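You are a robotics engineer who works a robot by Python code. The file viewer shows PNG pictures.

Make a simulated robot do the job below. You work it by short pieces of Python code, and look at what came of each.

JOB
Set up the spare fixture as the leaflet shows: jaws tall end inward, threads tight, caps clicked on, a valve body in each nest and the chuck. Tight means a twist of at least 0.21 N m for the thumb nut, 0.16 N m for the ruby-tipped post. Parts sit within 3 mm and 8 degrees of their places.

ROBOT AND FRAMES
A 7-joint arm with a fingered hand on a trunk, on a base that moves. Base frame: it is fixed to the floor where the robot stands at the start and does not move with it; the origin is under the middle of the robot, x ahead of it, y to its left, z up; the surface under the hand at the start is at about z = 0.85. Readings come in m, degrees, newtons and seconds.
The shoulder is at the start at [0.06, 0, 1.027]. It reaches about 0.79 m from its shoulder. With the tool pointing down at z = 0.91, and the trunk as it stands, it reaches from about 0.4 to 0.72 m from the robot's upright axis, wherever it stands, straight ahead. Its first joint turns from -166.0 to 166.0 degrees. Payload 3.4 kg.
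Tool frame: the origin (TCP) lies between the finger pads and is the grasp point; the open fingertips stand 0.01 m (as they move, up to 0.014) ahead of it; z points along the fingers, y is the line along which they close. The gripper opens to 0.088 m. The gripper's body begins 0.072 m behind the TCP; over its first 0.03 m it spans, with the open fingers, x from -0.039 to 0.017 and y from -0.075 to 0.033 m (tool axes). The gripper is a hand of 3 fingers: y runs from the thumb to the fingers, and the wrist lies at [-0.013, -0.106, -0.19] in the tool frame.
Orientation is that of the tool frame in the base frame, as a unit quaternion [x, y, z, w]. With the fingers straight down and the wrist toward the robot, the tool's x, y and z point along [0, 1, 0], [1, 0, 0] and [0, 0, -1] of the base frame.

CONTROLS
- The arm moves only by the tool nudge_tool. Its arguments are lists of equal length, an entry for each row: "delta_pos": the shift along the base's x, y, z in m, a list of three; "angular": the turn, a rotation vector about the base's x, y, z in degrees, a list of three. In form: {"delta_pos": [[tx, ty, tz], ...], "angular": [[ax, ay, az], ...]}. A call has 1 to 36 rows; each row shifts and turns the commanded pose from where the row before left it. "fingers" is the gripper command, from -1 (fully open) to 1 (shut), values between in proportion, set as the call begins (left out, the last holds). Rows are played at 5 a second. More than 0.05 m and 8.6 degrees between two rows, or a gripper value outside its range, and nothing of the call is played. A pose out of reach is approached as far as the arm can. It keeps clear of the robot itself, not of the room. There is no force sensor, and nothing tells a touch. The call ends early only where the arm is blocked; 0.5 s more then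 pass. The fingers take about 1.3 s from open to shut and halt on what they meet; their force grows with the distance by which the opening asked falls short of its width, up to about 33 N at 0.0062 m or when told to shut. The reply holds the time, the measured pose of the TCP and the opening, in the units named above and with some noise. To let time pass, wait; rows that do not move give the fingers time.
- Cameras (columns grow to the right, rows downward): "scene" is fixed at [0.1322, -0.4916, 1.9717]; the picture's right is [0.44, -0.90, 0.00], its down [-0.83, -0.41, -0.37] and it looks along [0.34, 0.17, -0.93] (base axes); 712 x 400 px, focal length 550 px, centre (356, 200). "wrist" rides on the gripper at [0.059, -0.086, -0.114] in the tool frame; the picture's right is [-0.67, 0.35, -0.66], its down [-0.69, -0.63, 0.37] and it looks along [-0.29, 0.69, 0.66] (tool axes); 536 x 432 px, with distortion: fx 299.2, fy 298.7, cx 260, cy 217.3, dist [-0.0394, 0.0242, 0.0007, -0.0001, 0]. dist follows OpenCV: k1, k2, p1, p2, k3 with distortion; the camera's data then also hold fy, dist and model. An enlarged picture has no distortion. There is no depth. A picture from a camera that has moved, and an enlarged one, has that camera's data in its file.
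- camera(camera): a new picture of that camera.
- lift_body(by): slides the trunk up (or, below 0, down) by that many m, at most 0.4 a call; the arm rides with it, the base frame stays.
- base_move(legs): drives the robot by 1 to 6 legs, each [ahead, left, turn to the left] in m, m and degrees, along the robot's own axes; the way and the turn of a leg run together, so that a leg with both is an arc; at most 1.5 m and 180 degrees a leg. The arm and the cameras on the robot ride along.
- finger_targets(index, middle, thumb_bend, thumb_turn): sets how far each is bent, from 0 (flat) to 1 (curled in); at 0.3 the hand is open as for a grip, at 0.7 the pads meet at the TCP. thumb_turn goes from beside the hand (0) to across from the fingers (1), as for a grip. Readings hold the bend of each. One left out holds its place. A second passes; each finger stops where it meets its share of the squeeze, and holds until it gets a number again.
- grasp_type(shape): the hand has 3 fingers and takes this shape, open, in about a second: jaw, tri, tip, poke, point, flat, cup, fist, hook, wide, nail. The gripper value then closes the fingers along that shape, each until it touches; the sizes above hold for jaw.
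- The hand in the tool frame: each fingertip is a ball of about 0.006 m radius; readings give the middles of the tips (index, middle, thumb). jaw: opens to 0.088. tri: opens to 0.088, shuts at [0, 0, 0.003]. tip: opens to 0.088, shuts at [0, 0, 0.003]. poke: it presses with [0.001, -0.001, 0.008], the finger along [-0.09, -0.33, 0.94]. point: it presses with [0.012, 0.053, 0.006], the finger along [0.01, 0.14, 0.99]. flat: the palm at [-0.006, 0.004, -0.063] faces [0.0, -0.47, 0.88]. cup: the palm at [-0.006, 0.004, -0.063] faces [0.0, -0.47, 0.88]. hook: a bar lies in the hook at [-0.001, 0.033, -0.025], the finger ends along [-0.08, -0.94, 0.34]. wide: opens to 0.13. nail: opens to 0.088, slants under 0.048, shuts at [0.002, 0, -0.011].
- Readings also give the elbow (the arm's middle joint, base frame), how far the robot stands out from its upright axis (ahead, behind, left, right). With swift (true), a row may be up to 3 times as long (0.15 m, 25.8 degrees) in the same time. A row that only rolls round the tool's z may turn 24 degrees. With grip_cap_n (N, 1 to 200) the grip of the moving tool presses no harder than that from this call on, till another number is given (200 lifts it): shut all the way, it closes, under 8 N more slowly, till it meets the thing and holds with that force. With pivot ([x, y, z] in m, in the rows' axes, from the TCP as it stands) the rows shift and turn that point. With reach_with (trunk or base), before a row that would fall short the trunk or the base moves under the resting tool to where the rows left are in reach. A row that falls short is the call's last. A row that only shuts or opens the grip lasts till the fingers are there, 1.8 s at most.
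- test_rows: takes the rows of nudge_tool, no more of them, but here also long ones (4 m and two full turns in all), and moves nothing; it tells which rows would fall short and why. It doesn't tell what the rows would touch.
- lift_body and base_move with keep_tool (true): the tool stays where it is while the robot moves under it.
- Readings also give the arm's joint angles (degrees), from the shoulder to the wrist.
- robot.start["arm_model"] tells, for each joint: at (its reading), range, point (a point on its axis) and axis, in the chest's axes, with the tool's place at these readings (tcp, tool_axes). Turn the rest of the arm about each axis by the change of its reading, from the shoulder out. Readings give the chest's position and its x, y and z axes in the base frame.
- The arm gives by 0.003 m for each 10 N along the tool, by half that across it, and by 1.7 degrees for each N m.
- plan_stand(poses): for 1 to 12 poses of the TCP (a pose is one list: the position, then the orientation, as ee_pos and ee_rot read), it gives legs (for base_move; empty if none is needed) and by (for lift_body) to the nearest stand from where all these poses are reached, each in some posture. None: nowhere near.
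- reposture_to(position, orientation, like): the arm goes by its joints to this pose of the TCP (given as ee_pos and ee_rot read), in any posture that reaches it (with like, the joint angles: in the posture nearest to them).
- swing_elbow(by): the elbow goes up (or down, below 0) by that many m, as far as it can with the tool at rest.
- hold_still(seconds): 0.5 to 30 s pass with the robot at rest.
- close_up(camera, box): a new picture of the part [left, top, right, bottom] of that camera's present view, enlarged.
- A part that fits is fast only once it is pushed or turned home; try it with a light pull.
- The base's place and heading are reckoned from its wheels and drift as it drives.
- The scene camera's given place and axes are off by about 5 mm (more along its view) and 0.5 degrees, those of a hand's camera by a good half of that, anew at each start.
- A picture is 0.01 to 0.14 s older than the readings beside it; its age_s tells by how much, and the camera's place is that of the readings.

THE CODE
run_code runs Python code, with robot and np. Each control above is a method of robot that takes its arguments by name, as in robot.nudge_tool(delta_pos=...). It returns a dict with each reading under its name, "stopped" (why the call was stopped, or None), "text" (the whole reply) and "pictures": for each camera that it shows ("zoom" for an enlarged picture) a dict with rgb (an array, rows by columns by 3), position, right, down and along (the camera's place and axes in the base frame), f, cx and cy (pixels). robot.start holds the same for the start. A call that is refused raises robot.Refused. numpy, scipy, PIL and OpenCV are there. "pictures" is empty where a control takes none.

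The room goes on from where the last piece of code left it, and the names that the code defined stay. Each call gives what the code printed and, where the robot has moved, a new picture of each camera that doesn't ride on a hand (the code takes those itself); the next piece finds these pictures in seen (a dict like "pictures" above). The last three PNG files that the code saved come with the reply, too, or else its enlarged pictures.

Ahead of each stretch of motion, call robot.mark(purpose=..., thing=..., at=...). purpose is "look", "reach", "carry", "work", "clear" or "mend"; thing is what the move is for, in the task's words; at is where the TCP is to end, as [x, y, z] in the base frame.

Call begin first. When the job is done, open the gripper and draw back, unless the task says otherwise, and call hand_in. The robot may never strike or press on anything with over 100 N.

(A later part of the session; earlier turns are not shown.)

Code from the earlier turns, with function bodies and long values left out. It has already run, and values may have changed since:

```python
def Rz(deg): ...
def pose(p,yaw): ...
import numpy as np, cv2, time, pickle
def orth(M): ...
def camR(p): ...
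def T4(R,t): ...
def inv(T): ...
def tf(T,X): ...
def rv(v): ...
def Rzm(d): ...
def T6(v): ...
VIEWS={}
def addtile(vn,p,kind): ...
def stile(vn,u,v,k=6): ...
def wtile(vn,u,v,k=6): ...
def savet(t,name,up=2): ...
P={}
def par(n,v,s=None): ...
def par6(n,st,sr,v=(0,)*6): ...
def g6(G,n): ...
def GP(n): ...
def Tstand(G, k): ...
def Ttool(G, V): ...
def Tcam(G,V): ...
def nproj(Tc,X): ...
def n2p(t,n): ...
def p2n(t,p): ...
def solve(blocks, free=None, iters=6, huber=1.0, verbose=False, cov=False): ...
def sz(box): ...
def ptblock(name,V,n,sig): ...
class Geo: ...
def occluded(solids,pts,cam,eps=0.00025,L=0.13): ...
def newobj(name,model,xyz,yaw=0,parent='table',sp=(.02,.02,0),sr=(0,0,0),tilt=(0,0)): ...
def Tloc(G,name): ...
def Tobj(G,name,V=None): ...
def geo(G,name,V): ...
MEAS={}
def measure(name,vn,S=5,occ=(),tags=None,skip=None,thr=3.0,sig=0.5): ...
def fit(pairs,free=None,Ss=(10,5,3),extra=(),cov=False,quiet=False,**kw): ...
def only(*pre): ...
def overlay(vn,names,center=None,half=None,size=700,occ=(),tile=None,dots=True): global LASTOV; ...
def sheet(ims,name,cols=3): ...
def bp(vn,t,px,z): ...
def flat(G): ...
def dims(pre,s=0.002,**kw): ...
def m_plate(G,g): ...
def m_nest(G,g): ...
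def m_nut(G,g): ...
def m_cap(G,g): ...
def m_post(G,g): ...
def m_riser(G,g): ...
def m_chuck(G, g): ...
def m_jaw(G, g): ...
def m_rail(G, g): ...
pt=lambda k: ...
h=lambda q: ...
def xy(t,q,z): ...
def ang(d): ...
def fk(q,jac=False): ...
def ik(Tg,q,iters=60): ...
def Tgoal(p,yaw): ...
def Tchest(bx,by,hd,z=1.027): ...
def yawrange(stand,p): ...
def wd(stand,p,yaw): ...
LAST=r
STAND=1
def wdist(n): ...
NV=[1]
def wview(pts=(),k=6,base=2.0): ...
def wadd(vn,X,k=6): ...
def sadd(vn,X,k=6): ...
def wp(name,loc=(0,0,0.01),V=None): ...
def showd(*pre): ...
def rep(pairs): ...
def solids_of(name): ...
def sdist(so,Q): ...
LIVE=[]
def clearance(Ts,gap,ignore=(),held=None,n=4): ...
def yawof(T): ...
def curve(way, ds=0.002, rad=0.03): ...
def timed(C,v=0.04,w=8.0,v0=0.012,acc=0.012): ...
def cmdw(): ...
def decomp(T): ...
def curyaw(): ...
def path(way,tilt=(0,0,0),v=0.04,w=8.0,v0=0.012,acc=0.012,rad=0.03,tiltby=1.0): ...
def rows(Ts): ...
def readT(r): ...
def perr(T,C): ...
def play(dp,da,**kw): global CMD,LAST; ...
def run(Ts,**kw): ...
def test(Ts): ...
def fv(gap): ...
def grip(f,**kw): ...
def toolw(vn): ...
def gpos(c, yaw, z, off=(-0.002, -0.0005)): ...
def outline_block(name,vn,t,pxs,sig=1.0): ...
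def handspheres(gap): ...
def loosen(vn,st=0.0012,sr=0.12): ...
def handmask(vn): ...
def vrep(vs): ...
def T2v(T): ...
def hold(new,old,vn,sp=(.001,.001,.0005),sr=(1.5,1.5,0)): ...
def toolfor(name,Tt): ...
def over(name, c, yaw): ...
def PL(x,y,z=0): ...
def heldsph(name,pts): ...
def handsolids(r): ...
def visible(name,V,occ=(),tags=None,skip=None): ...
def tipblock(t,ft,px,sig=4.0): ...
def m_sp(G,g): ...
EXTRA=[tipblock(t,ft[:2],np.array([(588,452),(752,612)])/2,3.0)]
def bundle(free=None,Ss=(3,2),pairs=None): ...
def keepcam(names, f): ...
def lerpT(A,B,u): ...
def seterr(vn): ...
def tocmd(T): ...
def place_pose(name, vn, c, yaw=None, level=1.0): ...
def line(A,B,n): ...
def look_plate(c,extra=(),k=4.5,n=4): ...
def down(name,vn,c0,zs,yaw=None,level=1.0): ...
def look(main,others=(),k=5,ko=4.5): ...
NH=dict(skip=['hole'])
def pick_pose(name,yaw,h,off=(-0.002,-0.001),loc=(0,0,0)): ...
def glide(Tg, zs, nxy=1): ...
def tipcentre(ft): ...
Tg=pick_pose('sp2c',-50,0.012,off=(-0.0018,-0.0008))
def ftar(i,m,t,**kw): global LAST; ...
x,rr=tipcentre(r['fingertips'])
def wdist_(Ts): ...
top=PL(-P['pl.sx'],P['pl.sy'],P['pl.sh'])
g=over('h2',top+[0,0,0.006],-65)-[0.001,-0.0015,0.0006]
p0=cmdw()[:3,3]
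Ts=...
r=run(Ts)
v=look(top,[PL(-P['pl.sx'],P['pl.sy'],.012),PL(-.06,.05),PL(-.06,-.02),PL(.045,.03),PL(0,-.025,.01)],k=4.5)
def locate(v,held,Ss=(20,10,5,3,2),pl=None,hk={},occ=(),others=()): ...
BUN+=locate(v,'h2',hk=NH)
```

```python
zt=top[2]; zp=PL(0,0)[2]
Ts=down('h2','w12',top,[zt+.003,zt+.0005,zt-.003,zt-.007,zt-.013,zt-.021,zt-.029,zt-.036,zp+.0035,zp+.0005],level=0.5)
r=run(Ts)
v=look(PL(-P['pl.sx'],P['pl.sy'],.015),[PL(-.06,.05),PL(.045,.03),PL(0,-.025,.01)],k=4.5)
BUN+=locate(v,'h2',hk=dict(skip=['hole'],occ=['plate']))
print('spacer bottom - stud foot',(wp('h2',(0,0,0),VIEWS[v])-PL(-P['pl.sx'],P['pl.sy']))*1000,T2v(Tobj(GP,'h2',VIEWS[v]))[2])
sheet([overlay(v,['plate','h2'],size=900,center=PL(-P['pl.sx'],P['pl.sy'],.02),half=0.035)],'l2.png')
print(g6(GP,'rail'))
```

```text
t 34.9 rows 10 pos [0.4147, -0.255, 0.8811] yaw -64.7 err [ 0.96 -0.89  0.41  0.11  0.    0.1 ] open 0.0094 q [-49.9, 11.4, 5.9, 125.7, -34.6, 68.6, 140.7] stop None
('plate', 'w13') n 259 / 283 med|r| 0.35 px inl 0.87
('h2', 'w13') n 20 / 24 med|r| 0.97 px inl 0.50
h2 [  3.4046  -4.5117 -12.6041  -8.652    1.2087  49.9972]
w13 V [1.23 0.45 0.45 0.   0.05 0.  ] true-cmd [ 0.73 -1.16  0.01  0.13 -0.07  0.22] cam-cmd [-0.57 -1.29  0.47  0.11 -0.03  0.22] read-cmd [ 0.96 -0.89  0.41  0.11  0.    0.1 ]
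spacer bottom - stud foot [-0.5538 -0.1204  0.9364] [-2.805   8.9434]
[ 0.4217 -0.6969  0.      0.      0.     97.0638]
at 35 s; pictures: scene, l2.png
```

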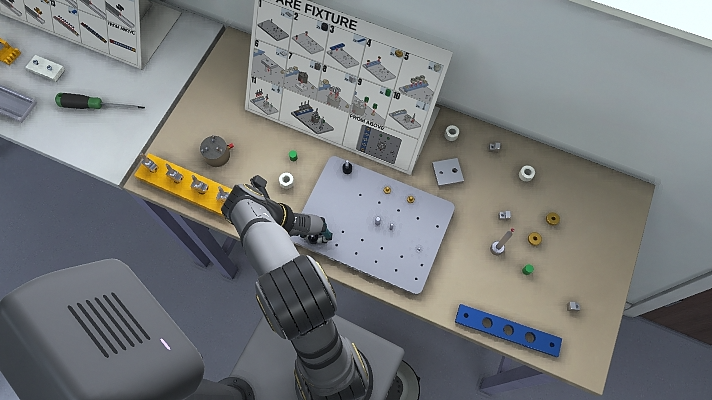

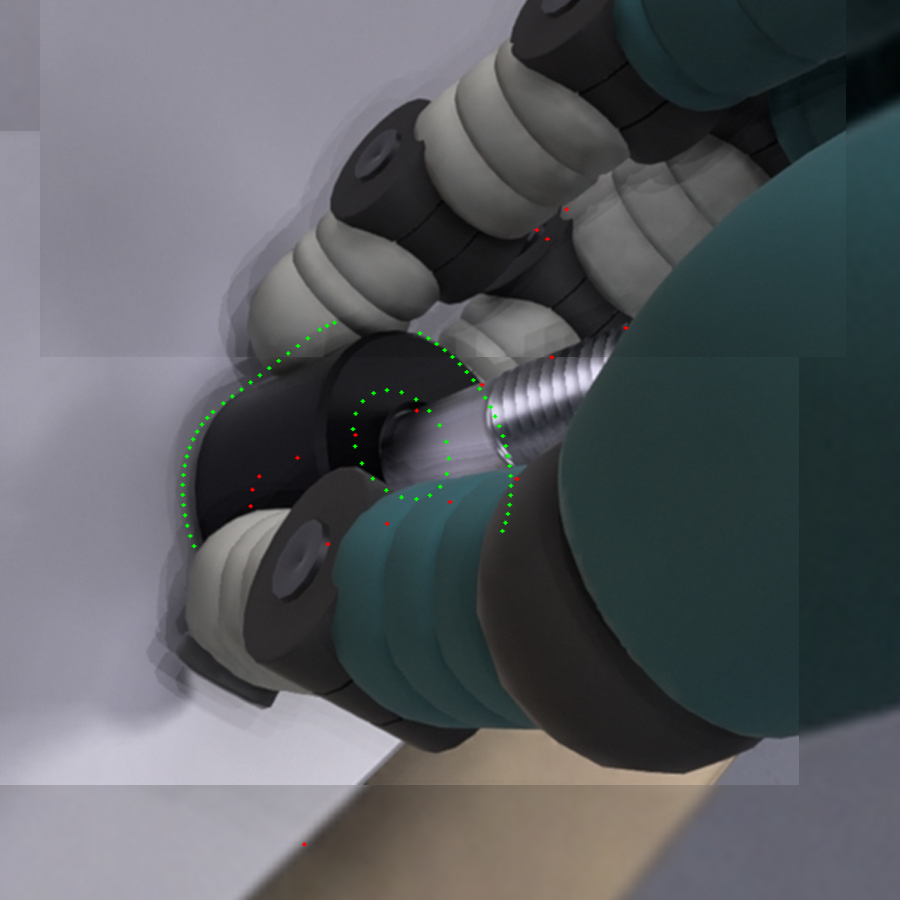

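```python
newobj('spN','sp',[-P['pl.sx'],P['pl.sy'],P['pl.h']],parent='plate',sp=(.0005,.0005,0)); LIVE.append('spN')
p0=cmdw()[:3,3]
robot.mark(purpose='clear',thing='second black spacer',at=list(map(float,p0+[0,0,0.06])))
g=gpos(wp('rail'),7.06,0.8595,off=(-0.001,0))
Ts=path([(np.r_[p0[:2],0.955],-65),([0.50,-0.43,0.97],-45),([0.46,-0.62,0.96],-5),(g+[0,0,0.07],7.06),(g+[-.001,.002,0.026],7.06)],v=0.04,v0=0.009,acc=0.009,rad=0.05)
print(clearance(Ts,0.055),wdist_(Ts)); test(Ts)
r=grip(fv(0.04))
print(r['shape'])
robot.mark(purpose='reach',thing='blue rail',at=list(map(float,g)))
r=run(Ts,fingers=fv(0.055)); print(r['fingertips'],r['bend'])
v=look(wp('rail'),[wp('rail',(.075,0,.01)),wp('rail',(-.075,0,.01)),wp('cap2'),wp('jaw3'),wp('post')],k=4)
savet(VIEWS[v]['tiles'][0],'l1.png')
prs=[('rail',v),('cap2',v),('jaw3',v),('post',v)]
fit(prs,only('V'+v),Ss=(15,8,4,2)); vrep([v]); seterr(v); BUN+=prs
sheet([overlay(v,['rail'],size=900)],'l2.png')
```

```text
[('spN', (12.3, 0, 12)), ('plate', (12.6, 0, 24)), ('rail', (18.9, 17, 12)), ('table', (26.3, 17, 24))] 0.247
18 rows: every row is in reach
fingertips at the last pose, as now bent (base frame): [[0.432, -0.689, 0.882], [0.438, -0.704, 0.882], [0.41, -0.7, 0.882]]
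t 36.3 rows 1 pos [0.4146, -0.2551, 0.8811] yaw -64.7 err [ 0.86 -0.99  0.41  0.11  0.    0.1 ] open 0.0406 q [-49.9, 11.3, 5.9, 125.7, -34.6, 68.6, 140.7] stop None
tips [[0.0047, 0.0258, 0.003], [-0.0093, 0.0279, 0.0029], [-0.0005, -0.0276, 0.003]] bend [0.51, 0.5, 0.52, 1.0]
jaw
t 40.5 rows 18 pos [0.4205, -0.6973, 0.8864] yaw 7.3 err [ 1.38 -2.29  0.7  -0.15 -0.16  0.03] open 0.0546 q [-42.9, -68.6, -88.5, 125.3, -54.2, 45.1, -29.0] stop None
[[0.0053, 0.0334, 0.0035], [-0.0092, 0.0332, 0.0034], [0.0, -0.0341, 0.0035]] [0.45, 0.45, 0.45, 0.99]
('rail', 'w14') n 159 / 166 med|r| 0.34 px inl 0.89
('cap2', 'w14') n 35 / 37 med|r| 0.61 px inl 0.66
('jaw3', 'w14') none
('post', 'w14') n 71 / 73 med|r| 0.41 px inl 0.86
w14 V [ 0.48 -0.63  0.79  0.14 -0.03  0.02] true-cmd [ 0.05 -2.46  0.21 -0.1  -0.01 -0.03] cam-cmd [ 0.74 -2.85  1.01 -0.05 -0.15 -0.01] read-cmd [ 1.38 -2.29  0.7  -0.15 -0.16  0.03]
at 41 s; pictures: scene, l1.png, l2.png
```

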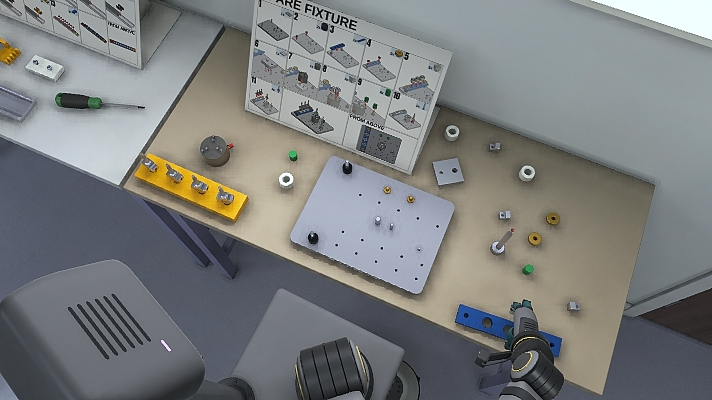

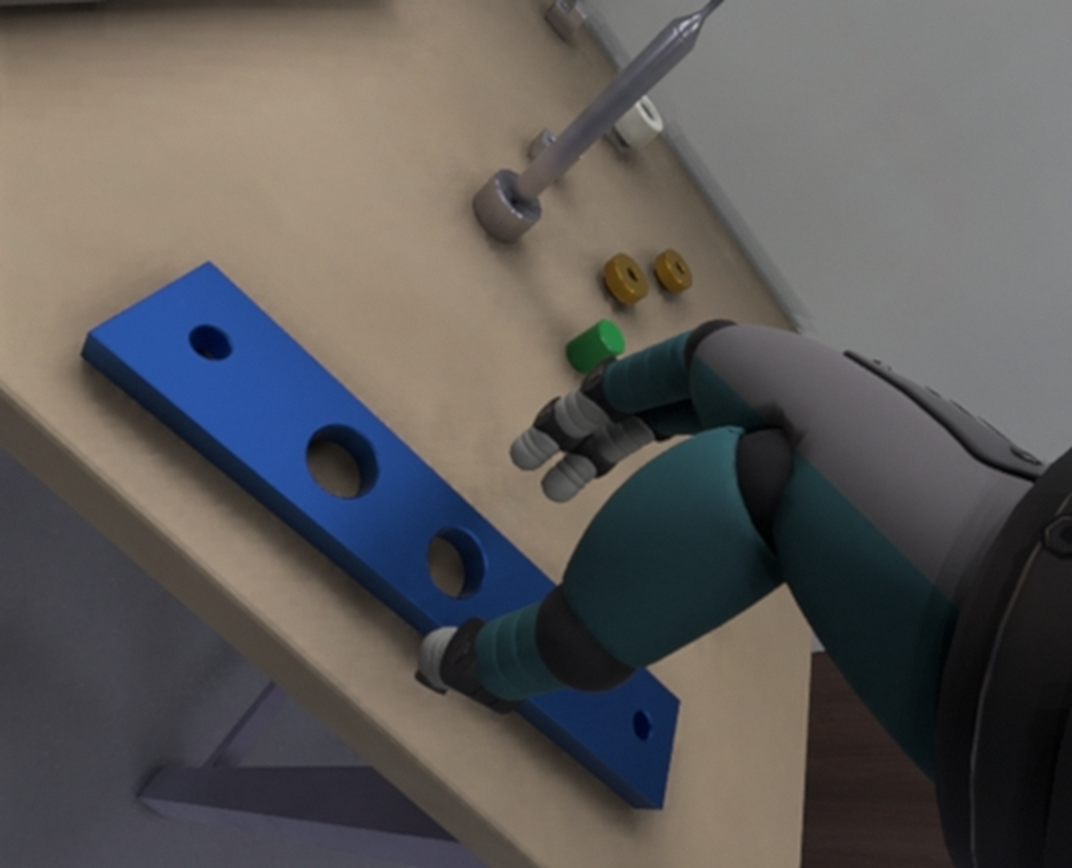

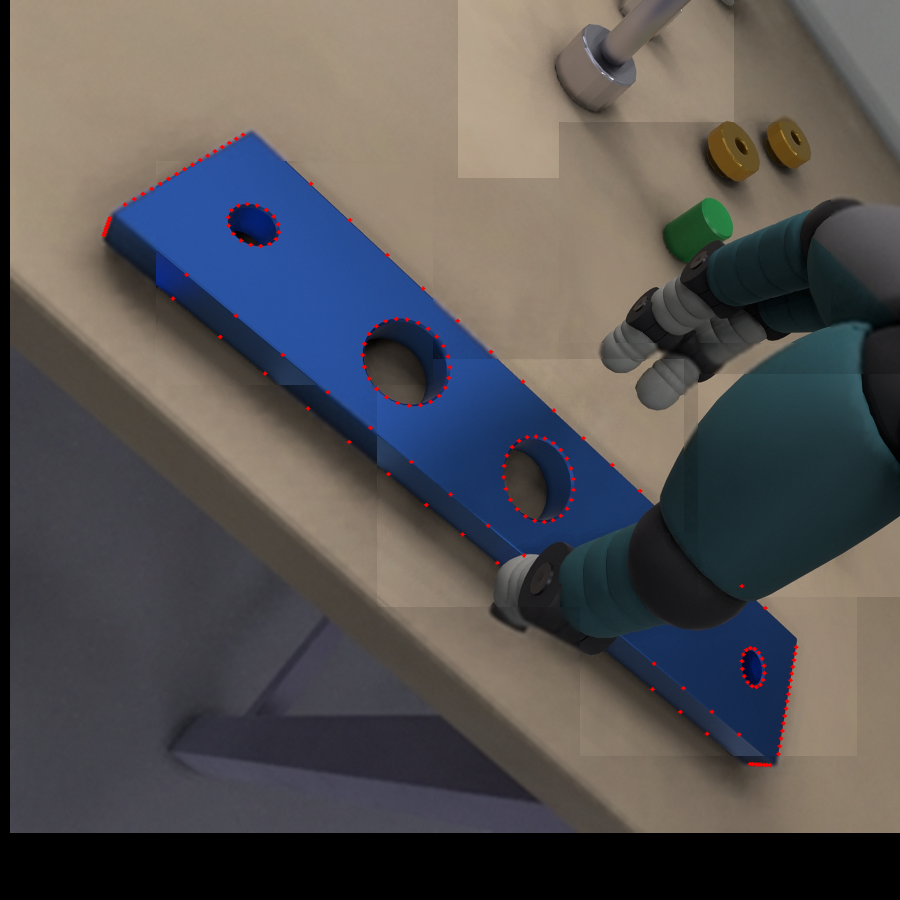

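```python
print(LAST['elbow'])
yr=g6(GP,'rail')[5]-90
Tg=pick_pose('rail',yr,0.0103,off=(-0.001,0)); print(perr(Tg,cmdw()))
r=run(glide(Tg,[.019,.009,.003,0],2),grip_cap_n=25)
r=ftar(0.565,0.565,0.605)
v=look(wp('rail'),[wp('rail',(.075,0,.01)),wp('rail',(-.075,0,.01)),wp('cap2'),wp('post')],k=4)
fit([('cap2',v),('post',v)],only('V'+v),Ss=(15,8,4,2)); vrep([v])
newobj('railc','rail',[*wp('rail')[:2],0],g6(GP,'rail')[5],sr=(0,0,5))
fit([('railc',v)],only('railc'),Ss=(20,10,4,2)); print((g6(GP,'railc')-g6(GP,'rail'))*[1e3,1e3,1e3,1,1,1])
hold('h3','railc',v,sp=(.003,.003,.001),sr=(2,2,3))
sheet([overlay(v,['railc'],size=900)],'l2.png')
```

```text
[0.0243, -0.6226, 1.125]
[  0.9515   0.4611 -25.9863   0.0996   0.013    0.0325]
t 42.1 rows 4 pos [0.4201, -0.6967, 0.8605] yaw 7.3 err [ 0.02 -2.16  0.78 -0.25 -0.17 -0.01] open 0.0546 q [-44.2, -69.1, -93.2, 126.0, -56.9, 41.4, -29.2] stop None
t 43.4 open 0.0305 tips [[0.005, 0.0217, 0.004], [-0.0085, 0.0219, 0.0037], [0.0007, -0.0231, 0.0044]] bend [0.55, 0.55, 0.61, 1.0] centre [-2.08 -0.23] 23.04
('cap2', 'w15') n 42 / 48 med|r| 0.41 px inl 0.74
('post', 'w15') n 67 / 69 med|r| 0.49 px inl 0.90
w15 V [-0.74  0.12  0.2   0.02  0.01  0.02] true-cmd [ 0.39 -1.91  1.05 -0.21  0.04 -0.09] cam-cmd [ 0.18 -1.19  1.24 -0.22  0.02 -0.07] read-cmd [ 0.82 -0.56  1.68 -0.27  0.15 -0.01]
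('railc', 'w15') n 162 / 172 med|r| 0.38 px inl 0.80
[ 0.1149  0.2667  0.      0.      0.     -0.282 ]
h3 [ -0.2427  -1.2334 -11.1376   0.1002  -0.0677  89.7831]
at 43 s; pictures: scene, l2.png
```

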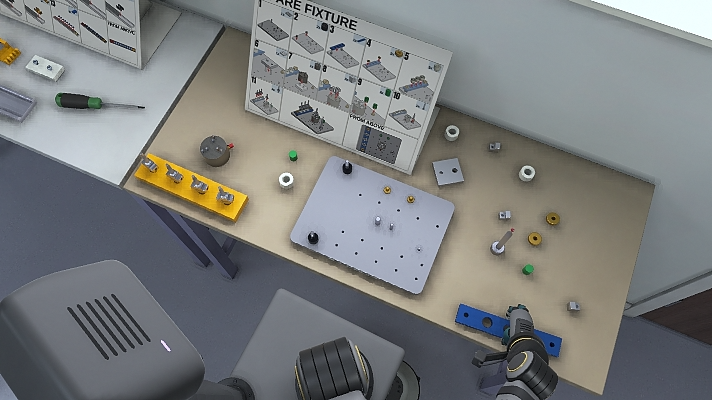

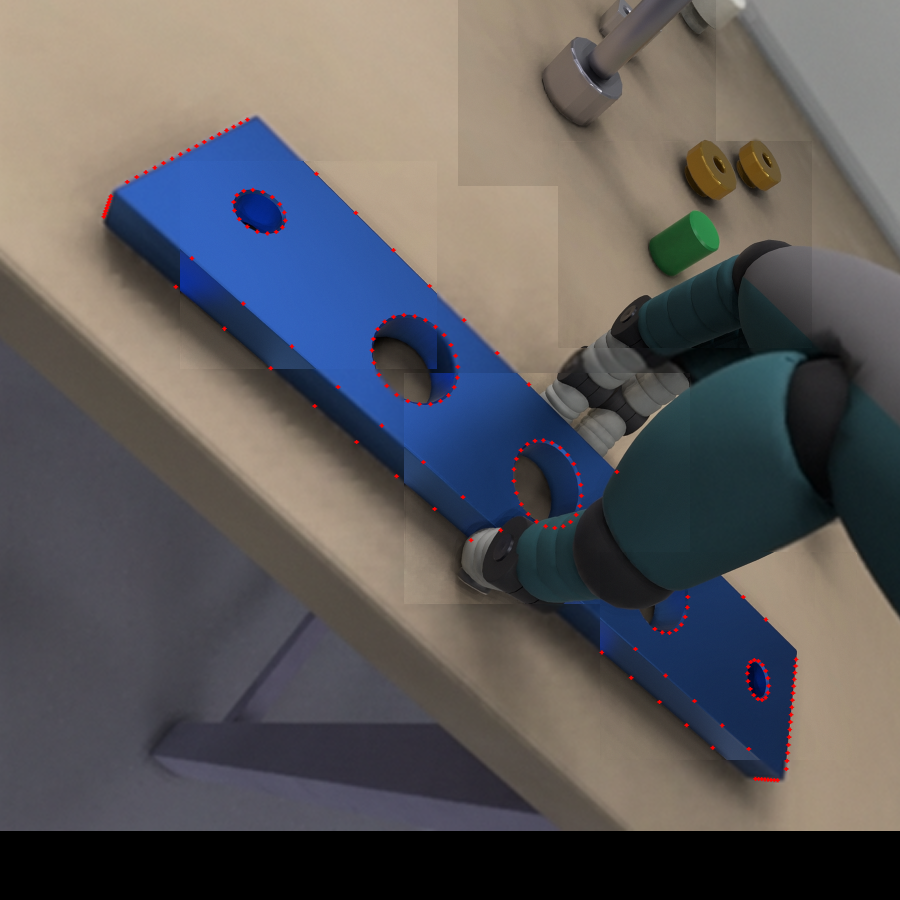

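```python
LIVE.remove('rail')
yp=g6(GP,'plate')[5]; yh=yp-g6(GP,'h3')[5]
top=PL(0,P['pl.sy'],P['pl.sh']); g=over('h3',top+[0,0,0.007],yh)-[0.001,-0.001,0.0]; p0=cmdw()[:3,3]
HS=heldsph('h3',[(x,y,.006,.009) for x in np.linspace(-.097,.097,13) for y in (-.011,.011)])
Ts=path([(np.r_[p0[:2],0.96],7),([0.47,-0.52,1.02],-25),([0.50,-0.33,1.0],-75),(g+[0,0,0.03],yh),(g,yh)],v=0.04,v0=0.008,acc=0.009,rad=0.05)
print(clearance(Ts[2:],0.035,held=HS),wdist_(Ts)); test(Ts)
dp,da=rows(Ts); print(robot.test_rows(delta_pos=dp,angular=da))
```

```text
[('plate', (6.9, 17, 49)), ('spN', (32.9, 17, 49)), ('spF', (33.3, 17, 69)), ('table', (44.8, 0, 48))] 0.265
20 rows: every row is in reach
fingertips at the last pose, as now bent (base frame): [[0.508, -0.279, 0.926], [0.494, -0.279, 0.927], [0.501, -0.234, 0.926]]
{'stopped': None, 'text': 'every row is in reach\nfingertips at the last pose, as now bent (base frame): [[0.508, -0.279, 0.926], [0.494, -0.279, 0.927], [0.501, -0.234, 0.926]]', 'every row is in reach': '', 'fingertips at the last pose, as now bent (base frame)': [[0.508, -0.279, 0.926], [0.494, -0.279, 0.927], [0.501, -0.234, 0.926]], 'pictures': {}}
at 43 s; pictures: scene
```

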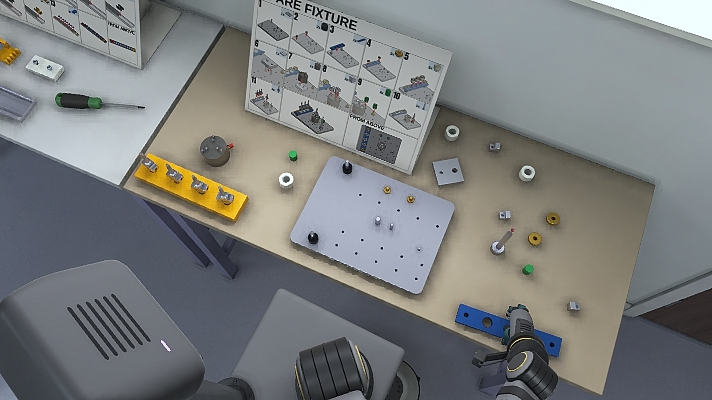

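```python
robot.mark(purpose='carry',thing='blue rail',at=list(map(float,g-[0,0,0.036])))
r=run(Ts); print(r['fingertips'],r['elbow'])
sx=P['pl.sx']; sy=P['pl.sy']
v=look(top+[0,0,.01],[PL(sx,sy,.05),PL(-sx,sy,.05),PL(sx,sy,.015),PL(-sx,sy,.015),PL(.044,sy,.06),PL(.045,.03),PL(0,-.025,.01),PL(.078,-.03,.01)],k=4,ko=4)
savet(VIEWS[v]['tiles'][0],'l1.png')
BUN+=locate(v,'h3',occ=['spF','spN'])
def railrep(v):
    for s in (1,-1): print('hole - stud top',(wp('h3',(s*sx,0,0),VIEWS[v])-PL(s*sx,sy,P['pl.sh']))*1000)
    print(T2v(Tobj(GP,'h3',VIEWS[v]))[1:],yp)
railrep(v)
sheet([overlay(v,['plate','h3'],size=700,center=PL(s*sx,sy,.04),half=0.04) for s in (1,-1)],'l2.png')
```

```text
t 48.9 rows 20 pos [0.5022, -0.2573, 0.9311] yaw -86.9 err [ 1.78 -2.06  1.16  0.12 -0.32  0.17] open 0.0305 q [-54.6, 22.6, -14.8, 99.9, -23.4, 82.3, 135.2] stop None
[[0.0046, 0.0207, 0.0031], [-0.0084, 0.0214, 0.003], [0.0022, -0.024, 0.0043]] [0.2631, -0.3299, 1.2519]
('plate', 'w16') n 223 / 271 med|r| 0.37 px inl 0.84
('h3', 'w16') n 164 / 174 med|r| 0.33 px inl 0.91
h3 [ -1.0316  -0.799  -11.175   -1.6036  -2.7616  87.7262]
w16 V [-0.01 -1.36 -0.47 -0.01  0.05  0.05] true-cmd [ 1.   -2.58  0.08  0.07 -0.27  0.13] cam-cmd [ 1.09 -3.94 -0.39  0.08 -0.22  0.18] read-cmd [ 1.78 -2.06  1.16  0.12 -0.32  0.17]
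hole - stud top [ 0.5017 -3.7748  5.1622]
hole - stud top [0.3819 2.2521 8.9224]
(np.float64(0.5385775425894588), array([-2.7627,  1.198 ])) 2.5011167934720695
at 49 s; pictures: scene, l1.png, l2.png
```

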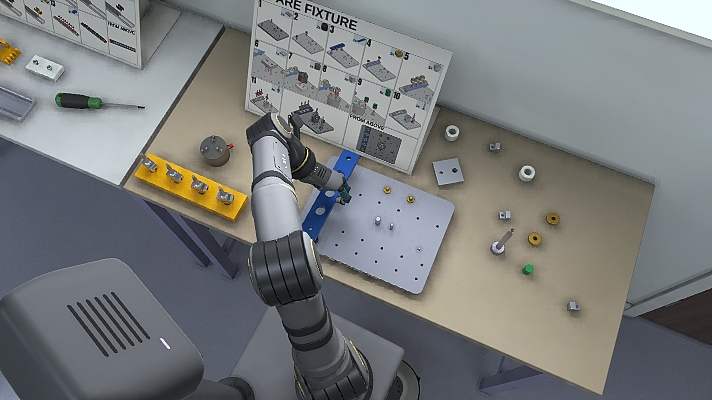

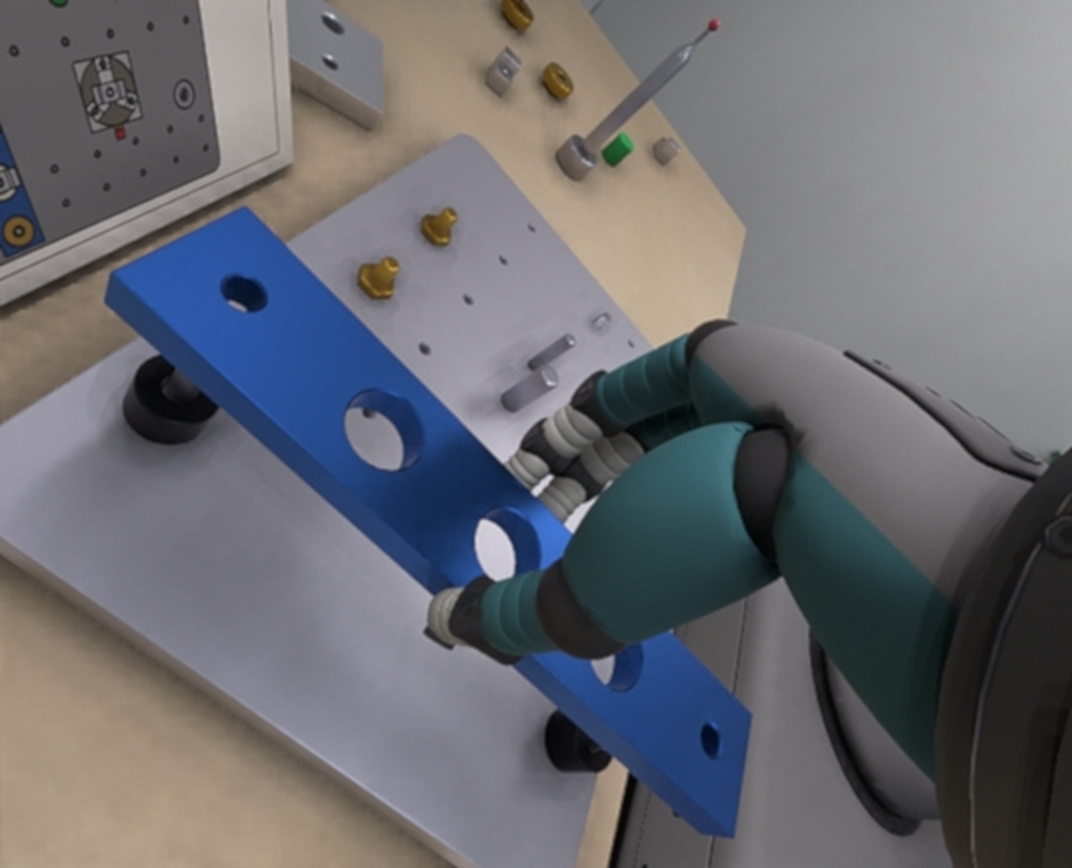

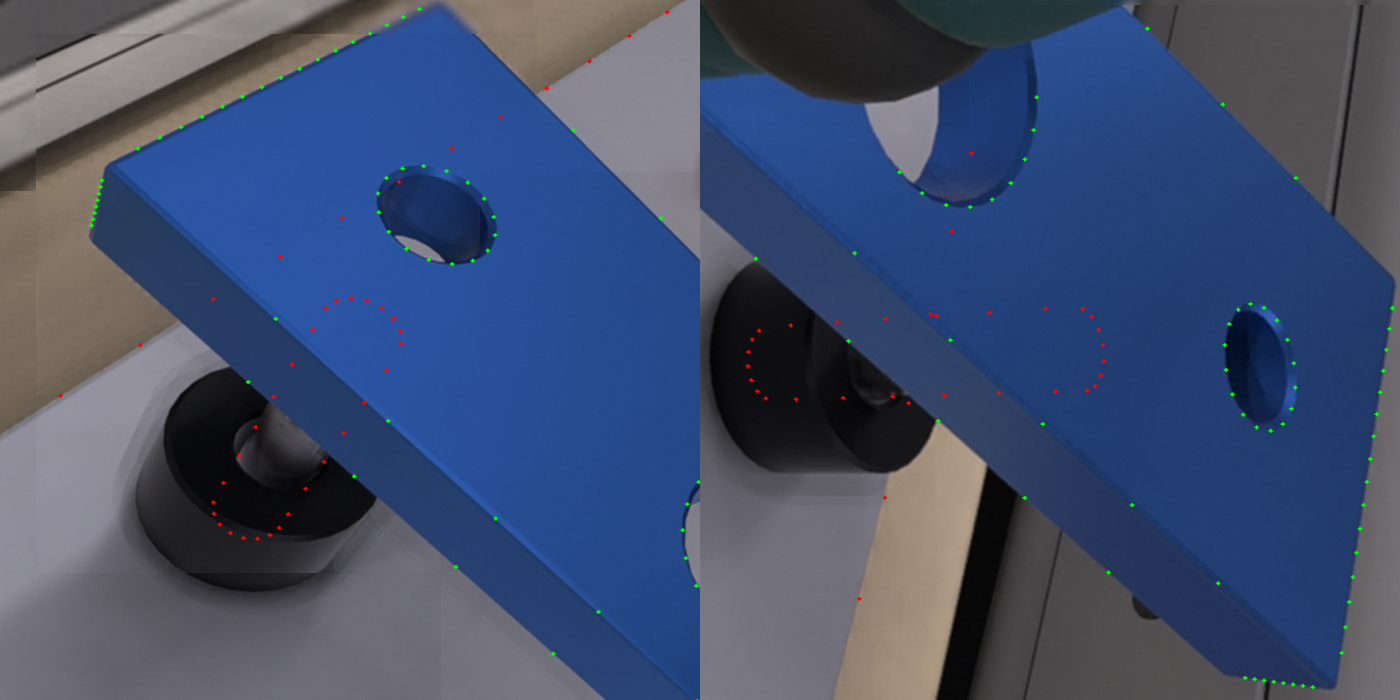

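```python
Tg=place_pose('h3','w16',top+[0,0,0.003],yaw=yp); print(perr(Tg,cmdw()))
r=run(line(cmdw(),Tg,3))
def rail_look():
    v=look(top+[0,0,.01],[PL(sx,sy,.05),PL(-sx,sy,.05),PL(sx,sy,.015),PL(-sx,sy,.015),PL(.044,sy,.06),PL(.045,.03),PL(0,-.025,.01),PL(.078,-.03,.01)],k=4,ko=4)
    global BUN
    BUN+=locate(v,'h3',occ=['spF','spN']); railrep(v); return v
v=rail_look()
def sview(pts,withv=None,k=6):
    vn='s%d'%NV[0]; NV[0]+=1
    for X in pts: sadd(vn,X,k)
    if withv: VIEWS[vn]['with']=withv
    return vn
s=sview([PL(sx,sy,.05),PL(-sx,sy,.05)],v)
sheet([overlay(vv,['plate','h3'],size=600,center=PL(q*sx,sy,.04),half=0.04) for vv in (v,s) for q in (1,-1)],'l2.png',2)
```

```text
[-0.6232  0.2433 -4.0895  2.7894 -1.1543  1.9212]
t 49.9 rows 3 pos [0.5011, -0.2571, 0.9254] yaw -84.9 err [ 1.31 -2.1  -0.45 -0.02  0.08  0.2 ] open 0.0305 q [-54.4, 20.4, -14.6, 103.1, -23.7, 78.3, 134.6] stop None
('plate', 'w17') n 215 / 237 med|r| 0.35 px inl 0.86
('h3', 'w17') n 165 / 174 med|r| 0.37 px inl 0.90
h3 [ -1.0233  -0.8096 -11.1924  -1.7505  -2.695   87.7067]
w17 V [-0.77 -0.4   0.2  -0.03  0.04 -0.02] true-cmd [ 1.28 -2.52 -0.16 -0.13  0.09  0.17] cam-cmd [ 2.09 -2.86  0.04 -0.11  0.13  0.15] read-cmd [ 1.31 -2.1  -0.45 -0.02  0.08  0.2 ]
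hole - stud top [0.2024 0.0466 1.9433]
hole - stud top [ 0.2125 -0.0213  3.5303]
(np.float64(2.5233325462306357), array([-0.1547,  0.5103])) 2.5011167934720695
at 50 s; pictures: scene, l2.png
```

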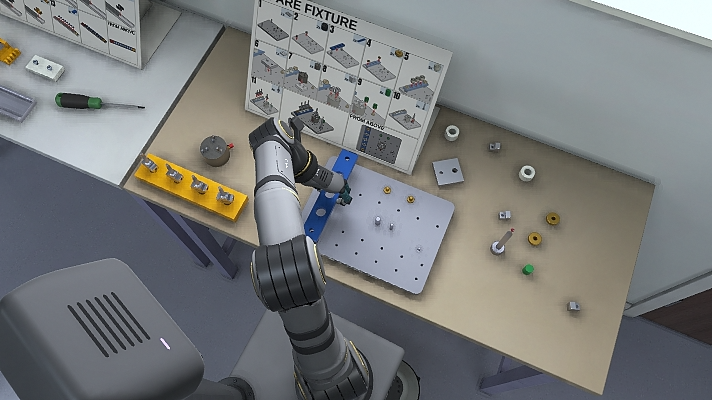

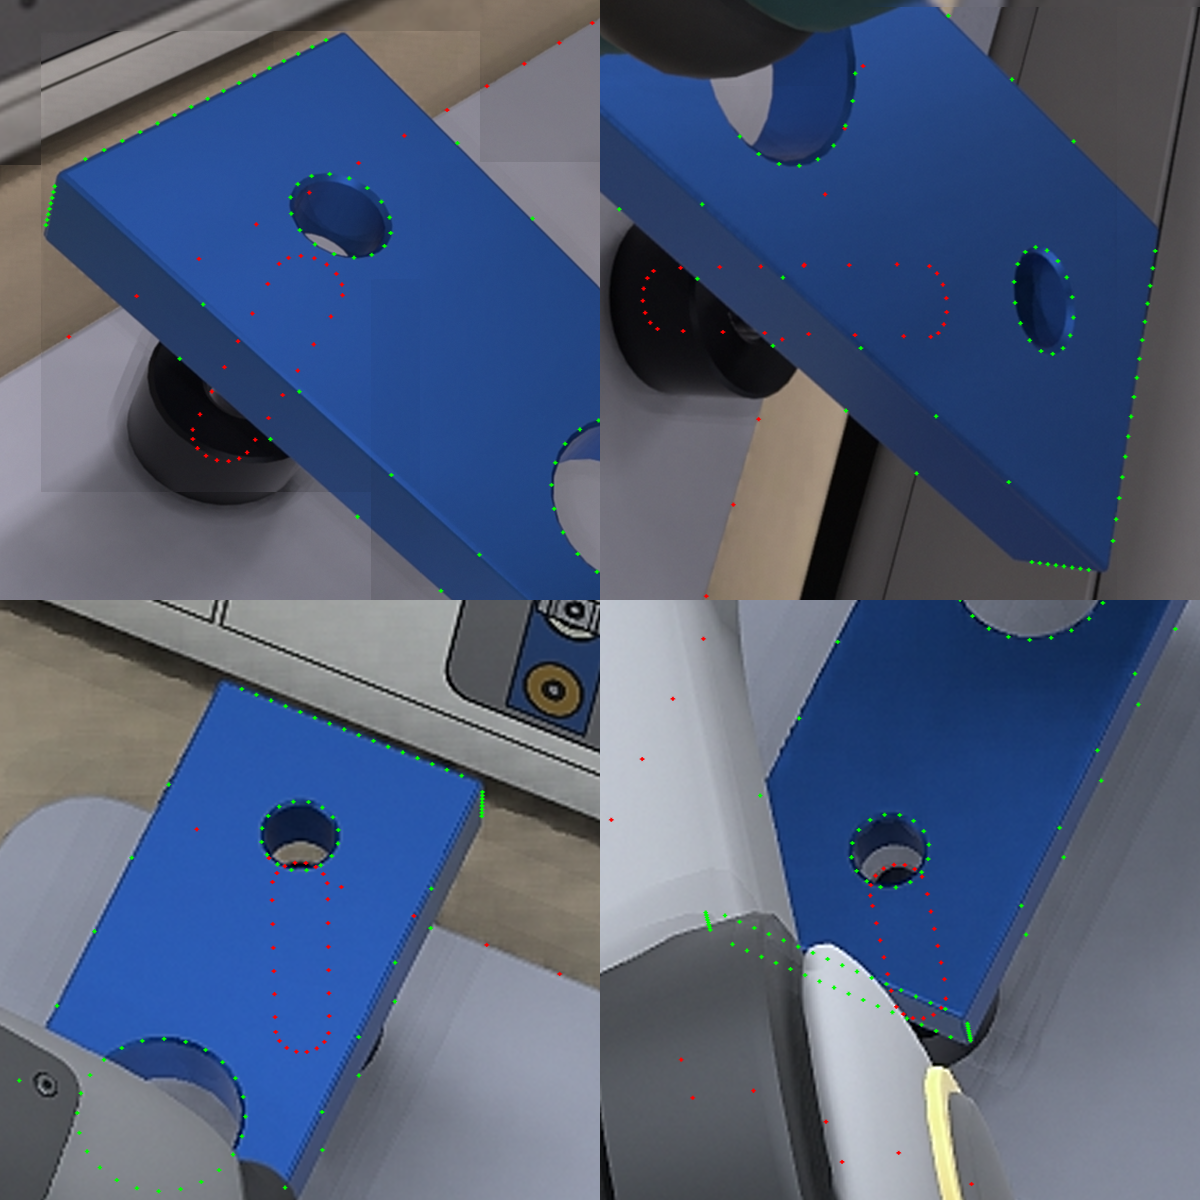

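```python
zt=top[2]; zs=PL(0,0,P['sp.h'])[2]
Ts=down('h3','w17',top,[zt+.001,zt-.001,zt-.004,zt-.008,zt-.013,zt-.018,zt-.023,zs+.0025,zs+.0002],yaw=yp)
r=run(Ts)
v=rail_look(); print((zs-zt)*1000)
s=sview([PL(sx,sy,.03),PL(-sx,sy,.03)],v)
sheet([overlay(vv,['plate','h3'],size=600,center=PL(q*sx,sy,.03),half=0.04) for vv in (v,s) for q in (1,-1)],'l2.png',2)
```

```text
t 52.1 rows 9 pos [0.5014, -0.257, 0.8953] yaw -84.8 err [ 1.91 -1.95  1.01 -0.16  0.13  0.32] open 0.0305 q [-54.3, 23.5, -14.4, 105.2, -23.7, 73.2, 137.0] stop None
('plate', 'w19') n 233 / 244 med|r| 0.43 px inl 0.82
('h3', 'w19') n 162 / 174 med|r| 0.31 px inl 0.91
h3 [ -1.08    -0.782  -11.1262  -1.6818  -2.5455  87.6947]
w19 V [ 1.62 -0.08 -0.14 -0.05  0.07 -0.04] true-cmd [ 1.46 -2.53 -0.4  -0.29  0.02  0.15] cam-cmd [-0.13 -2.74 -0.59 -0.25  0.09  0.11] read-cmd [ 1.91 -1.95  1.01 -0.16  0.13  0.32]
hole - stud top [  0.2158  -0.0276 -28.7929]
hole - stud top [  0.2124   0.0634 -29.1974]
(np.float64(2.471469882241096), array([-0.0056, -0.1321])) 2.5011167934720695
-29.025003297175388
at 52 s; pictures: scene, l2.png
```

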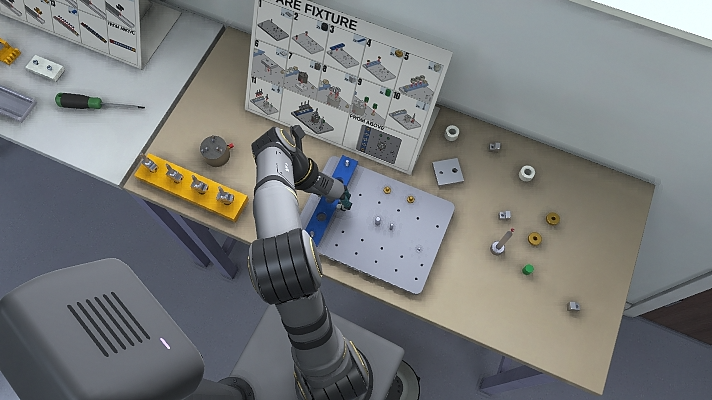

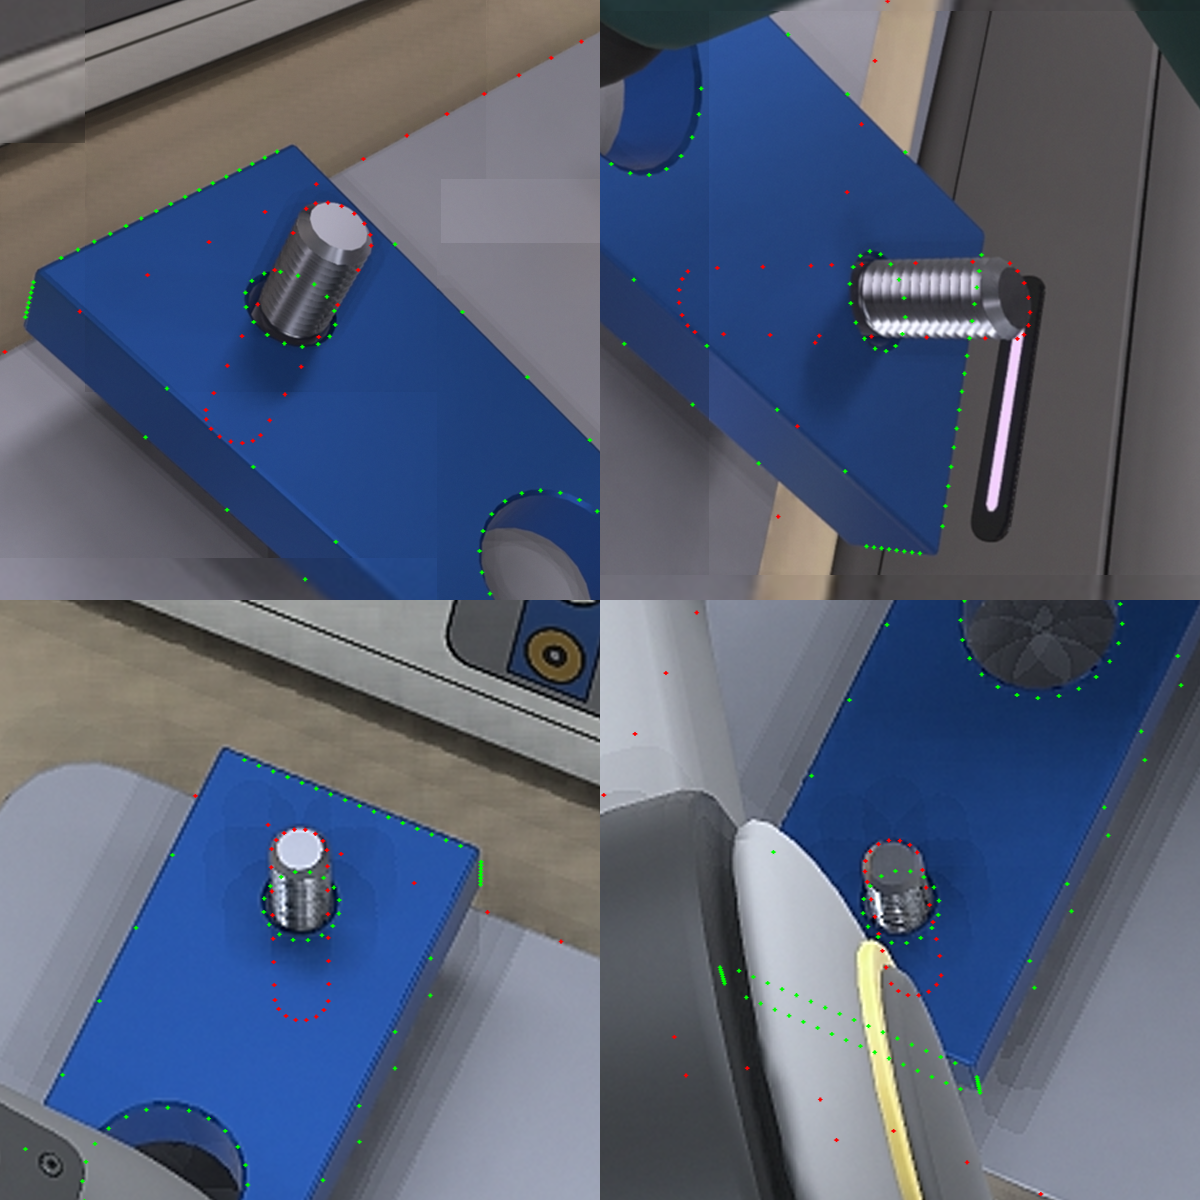

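```python
p,y,t=T2v(inv(Tobj(GP,'plate'))@Tobj(GP,'h3',VIEWS['w19'])); newobj('railP','rail',p,y,'plate',sp=(.0005,.0005,.0005),sr=(0,0,.3)); LIVE.append('railP'); print(p,y)
# freeze the measurements of older views: only new ones get re-measured
def bundle(new=(),iters=3):
    for p in new: measure(p[0],p[1],2,**(p[2] if len(p)>2 else {}))
    bl=[MEAS[p[:2]] for p in BUN if p[:2] in MEAS]
    solve(bl+EXTRA,None,iters=iters,huber=1.5)
for vn in VIEWS:
    if vn[0]=='w': loosen(vn,0.0008,0.06)
t0=time.time(); bundle(); print(time.time()-t0)
print(P['tz'],g6(GP,'H'),g6(GP,'S'),g6(GP,'B1'),EXTRA[0](GP)); showd('sp','pl','ra','nu')
WV=[k for k in VIEWS if k[0]=='w' and 'read' in VIEWS[k]]; vrep(WV)
for k in ('nut1','nut2'):
    print(k,wp(k))
    for yaw in range(-120,121,20):
        T=Tgoal(gpos(wp(k),yaw,0.862),yaw); print('  ',yaw,[c for c in clearance([T],0.042,[k]) if c[0]!='table'][:2],wdist_([T]))
```

```text
[0.0002 0.1002 0.0331] -0.02964691123097343
13.214987754821777
0.8498544326866765 [-0.0023  0.0008 -0.004   0.1387 -0.1197  0.3036] [-0.0004 -0.0003 -0.0054  0.007   0.3281 -0.1319] [ 0.0028  0.001  -0.0003 -0.0306  0.013  -0.2073] [-0.802   1.3454  1.3226 -0.8384]
sp {'r': 10.92, 'h': 15.54, 'hr': 4.49}
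pl {'h': 17.51, 'a': 109.68, 'b': 149.89, 'x1': 45.1, 'x2': -47.94, 'x3': -79.95, 'y0': 50.04, 'dy': 45.04, 'hr': 3.03, 'sx': 87.95, 'sy': 100.16, 'sr': 3.71, 'sh': 44.74, 'pby': -10.07, 'psy': -41.11, 'px': 0.03, 'pbr': 5.44, 'psr': 3.4, 'ph': 28.03, 'qx': -19.9, 'qy': -112.08, 'qr': 2.94, 'qh': 8.68, 'nx': 78.0, 'ny1': 0.12, 'ny2': -54.96, 'nr': 3.83, 'nh': 16.24, 'nb': 4.51}
ra {'a': 104.81, 'b': 18.85, 'h': 11.62, 'sx': 88.16, 'sr': 5.13, 'nx': 44.09, 'nr': 10.89}
nu {'r': 13.69, 'h': 13.93, 'z0': 5.09, 'sr': 10.0, 'hr': 4.95}
w1 V [-0.94  0.85 -0.73  0.03 -0.01 -0.06] true-cmd [ 0.85 -0.94  0.73 -0.01  0.03  0.06] cam-cmd [0. 0. 0. 0. 0. 0.] read-cmd [ 0.62  0.45 -0.18 -0.04  0.01  0.07]
w2 V [ 0.25 -0.5   0.3  -0.01 -0.02  0.04] true-cmd [ 1.31 -1.59  0.89 -0.04  0.02  0.02] cam-cmd [ 1.7  -1.99  1.19 -0.02  0.02  0.06] read-cmd [ 0.25 -0.88  1.24 -0.09 -0.04  0.06]
w3 V [ 0.41 -0.98 -0.04  0.    0.01  0.01] true-cmd [ 1.96 -2.45  0.6   0.04  0.2   0.1 ] cam-cmd [ 2.82 -3.09  0.56  0.03  0.2   0.11] read-cmd [ 1.15 -2.59 -0.19  0.12  0.25  0.15]
w4 V [ 0.41 -0.77  0.03 -0.    0.01  0.  ] true-cmd [ 2.12 -2.42  0.57  0.03  0.18  0.11] cam-cmd [ 2.77 -3.01  0.6   0.02  0.18  0.11] read-cmd [ 1.15 -2.49 -0.09  0.03  0.19  0.15]
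w5 V [ 0.14  0.24 -0.27 -0.01 -0.05 -0.06] true-cmd [ 0.82 -0.95  1.23  0.    0.22  0.03] cam-cmd [ 0.56 -1.02  0.96  0.06  0.22 -0.03] read-cmd [ 0.41 -0.72  0.42  0.04  0.21  0.11]
w6 V [-0.61 -1.03 -0.45 -0.01  0.01  0.05] true-cmd [ 0.52 -1.44  0.91  0.05  0.24  0.15] cam-cmd [ 1.68 -1.09  0.5   0.04  0.24  0.2 ] read-cmd [ 0.43 -1.49  0.47 -0.05  0.3   0.21]
w7 V [0.27 0.87 0.04 0.01 0.01 0.03] true-cmd [ 1.33 -1.74  1.    0.06 -0.12  0.11] cam-cmd [ 0.42 -1.77  1.02  0.05 -0.13  0.14] read-cmd [ 1.78 -1.96  0.74 -0.06 -0.09  0.21]
w8 V [ 0.18  1.46  0.75 -0.02  0.02 -0.01] true-cmd [ 0.47 -2.74 -0.12  0.39 -0.13  0.06] cam-cmd [-0.6  -1.75  0.62  0.39 -0.1   0.05] read-cmd [-0.04 -1.53  0.57  0.42 -0.04  0.16]
w9 V [ 0.56 -0.16  0.81 -0.01  0.01 -0.01] true-cmd [ 0.64 -2.16  0.54  0.13  0.01  0.07] cam-cmd [ 0.33 -2.64  1.35  0.13  0.02  0.06] read-cmd [ 1.19 -1.72  0.68  0.04 -0.12  0.19]
w10 V [ 0.48 -0.2   0.77 -0.02  0.02 -0.02] true-cmd [ 0.66 -2.18  0.58  0.13 -0.    0.08] cam-cmd [ 0.43 -2.64  1.35  0.13  0.02  0.06] read-cmd [ 1.19 -1.72  0.78  0.04 -0.12  0.19]
w11 V [-0.46 -0.65  0.59  0.02  0.02  0.03] true-cmd [ 1.01 -3.35  0.73 -0.24  0.09  0.1 ] cam-cmd [ 1.79 -3.54  1.32 -0.27  0.09  0.13] read-cmd [ 0.89 -1.4   1.53 -0.24  0.    0.22]
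w12 V [ 0.78  0.32  0.23  0.01 -0.   -0.04] true-cmd [ 0.66 -1.53 -0.48  0.18 -0.09  0.21] cam-cmd [-0.18 -1.58 -0.25  0.17 -0.09  0.18] read-cmd [ 0.58 -0.56  0.39  0.27 -0.16  0.33]
w13 V [ 0.61  0.78  0.27 -0.    0.02  0.01] true-cmd [ 0.31 -1.73  0.19  0.11 -0.04  0.21] cam-cmd [-0.57 -1.29  0.47  0.11 -0.03  0.22] read-cmd [ 0.96 -0.89  0.41  0.11  0.    0.1 ]
w14 V [ 0.17 -0.11  0.91  0.1  -0.04  0.01] true-cmd [ 0.6  -2.7   0.1  -0.1  -0.05 -0.02] cam-cmd [ 0.74 -2.85  1.01 -0.05 -0.15 -0.01] read-cmd [ 1.38 -2.29  0.7  -0.15 -0.16  0.03]
w15 V [-0.74  0.12  0.2   0.02  0.01  0.02] true-cmd [ 0.39 -1.91  1.05 -0.21  0.04 -0.09] cam-cmd [ 0.18 -1.19  1.24 -0.22  0.02 -0.07] read-cmd [ 0.82 -0.56  1.68 -0.27  0.15 -0.01]
w16 V [-0.57 -0.93 -0.62 -0.02  0.02  0.05] true-cmd [ 0.46 -3.04  0.23  0.06 -0.24  0.12] cam-cmd [ 1.09 -3.94 -0.39  0.08 -0.22  0.18] read-cmd [ 1.78 -2.06  1.16  0.12 -0.32  0.17]
w17 V [-1.32 -0.    0.05 -0.04  0.01 -0.02] true-cmd [ 0.77 -2.97 -0.03 -0.15  0.12  0.16] cam-cmd [ 2.09 -2.86  0.04 -0.11  0.13  0.15] read-cmd [ 1.31 -2.1  -0.45 -0.02  0.08  0.2 ]
w19 V [ 1.08  0.28 -0.44 -0.02  0.02 -0.03] true-cmd [ 0.95 -2.95 -0.14 -0.27  0.06  0.15] cam-cmd [-0.13 -2.74 -0.59 -0.25  0.09  0.11] read-cmd [ 1.91 -1.95  1.01 -0.16  0.13  0.32]
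nut1 [ 0.6281 -0.6803  0.8599]
   -120 [('post', (26.4, 0, 40)), ('jaw2', (29.7, 0, 29))] 0.515
   -100 [('post', (5.5, 0, 40)), ('jaw2', (27.1, 0, 29))] 0.478
   -80 [('post', (-14.2, 0, 40)), ('nut2', (27.1, 0, 2))] 0.445
   -60 [('post', (-24.5, 0, 40)), ('nut2', (17.2, 0, 2))] 0.42
   -40 [('post', (-14.1, 0, 40)), ('nut2', (11.7, 0, 2))] 0.409
   -20 [('post', (-6.0, 0, 44)), ('nut2', (13.1, 0, 2))] 0.413
   0 [('post', (9.0, 0, 43)), ('nut2', (11.5, 0, 14))] 0.433
   20 [('nut2', (16.1, 0, 14)), ('cap2', (23.8, 0, 28))] 0.463
   40 [('nut2', (25.5, 0, 14)), ('jaw2', (26.7, 0, 4))] 0.499
   60 [('jaw2', (23.4, 0, 4)), ('nut2', (36.7, 0, 13))] 0.535
   80 [('jaw2', (24.6, 0, 16)), ('post', (37.2, 0, 4))] 0.568
   100 [('jaw2', (24.7, 0, 16)), ('post', (27.3, 0, 6))] 0.595
   120 [('post', (25.8, 0, 6)), ('nut2', (27.0, 0, 26))] 0.612
nut2 [ 0.6887 -0.7003  0.8599]
   -120 [('nut1', (36.7, 0, 13)), ('wall', (48.3, 0, 43))] 0.579
   -100 [('nut1', (46.6, 0, 26)), ('nest3', (59.0, 0, 30))] 0.542
   -80 [('nut1', (36.8, 0, 26)), ('post', (45.9, 0, 41))] 0.509
   -60 [('post', (25.4, 0, 41)), ('nut1', (27.0, 0, 26))] 0.484
   -40 [('nut1', (18.6, 0, 26)), ('post', (19.5, 0, 41))] 0.472
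   -20 [('nut1', (14.1, 0, 26)), ('post', (23.7, 0, 43))] 0.475
   0 [('post', (3.1, 0, 43)), ('nut1', (15.4, 0, 26))] 0.493
   20 [('nut1', (21.9, 0, 26)), ('post', (27.7, 0, 43))] 0.522
   40 [('nut1', (31.1, 0, 26)), ('nest3', (48.7, 0, 6))] 0.558
   60 [('nut1', (41.1, 0, 26)), ('nest3', (49.0, 0, 18))] 0.594
   80 [('nut1', (38.4, 0, 2)), ('jaw2', (49.4, 0, 6))] 0.628
   100 [('nut1', (27.1, 0, 2)), ('jaw2', (47.9, 0, 6))] 0.655
   120 [('nut1', (17.2, 0, 2)), ('jaw2', (48.7, 0, 18))] 0.674
at 52 s; pictures: none, as the robot has not moved
```

```python
BIAS=np.array([0.0009,-0.0021,0.0004])
p0=cmdw()[:3,3]
g=gpos(wp('nut1'),40,P['tz']+0.013)
Ts=path([(np.r_[p0[:2],0.96],-85),([0.60,-0.42,1.03],-25),([0.645,-0.60,1.03],30),(g+[0,0,0.11],40),(g+[0,0,0.024]-BIAS,40)],v=0.04,v0=0.009,acc=0.009,rad=0.05,tiltby=0.5)
print(clearance(Ts,0.05),wdist_(Ts)); test(Ts)
```

```text
[('railP', (5.0, 0, 0)), ('nut1', (19.3, 23, 24)), ('plate', (23.9, 0, 12)), ('table', (26.8, 23, 24))] 0.366
24 rows: every row is in reach
fingertips at the last pose, as now bent (base frame): [[0.638, -0.661, 0.884], [0.647, -0.672, 0.884], [0.606, -0.693, 0.883]]
at 52 s; pictures: scene
```

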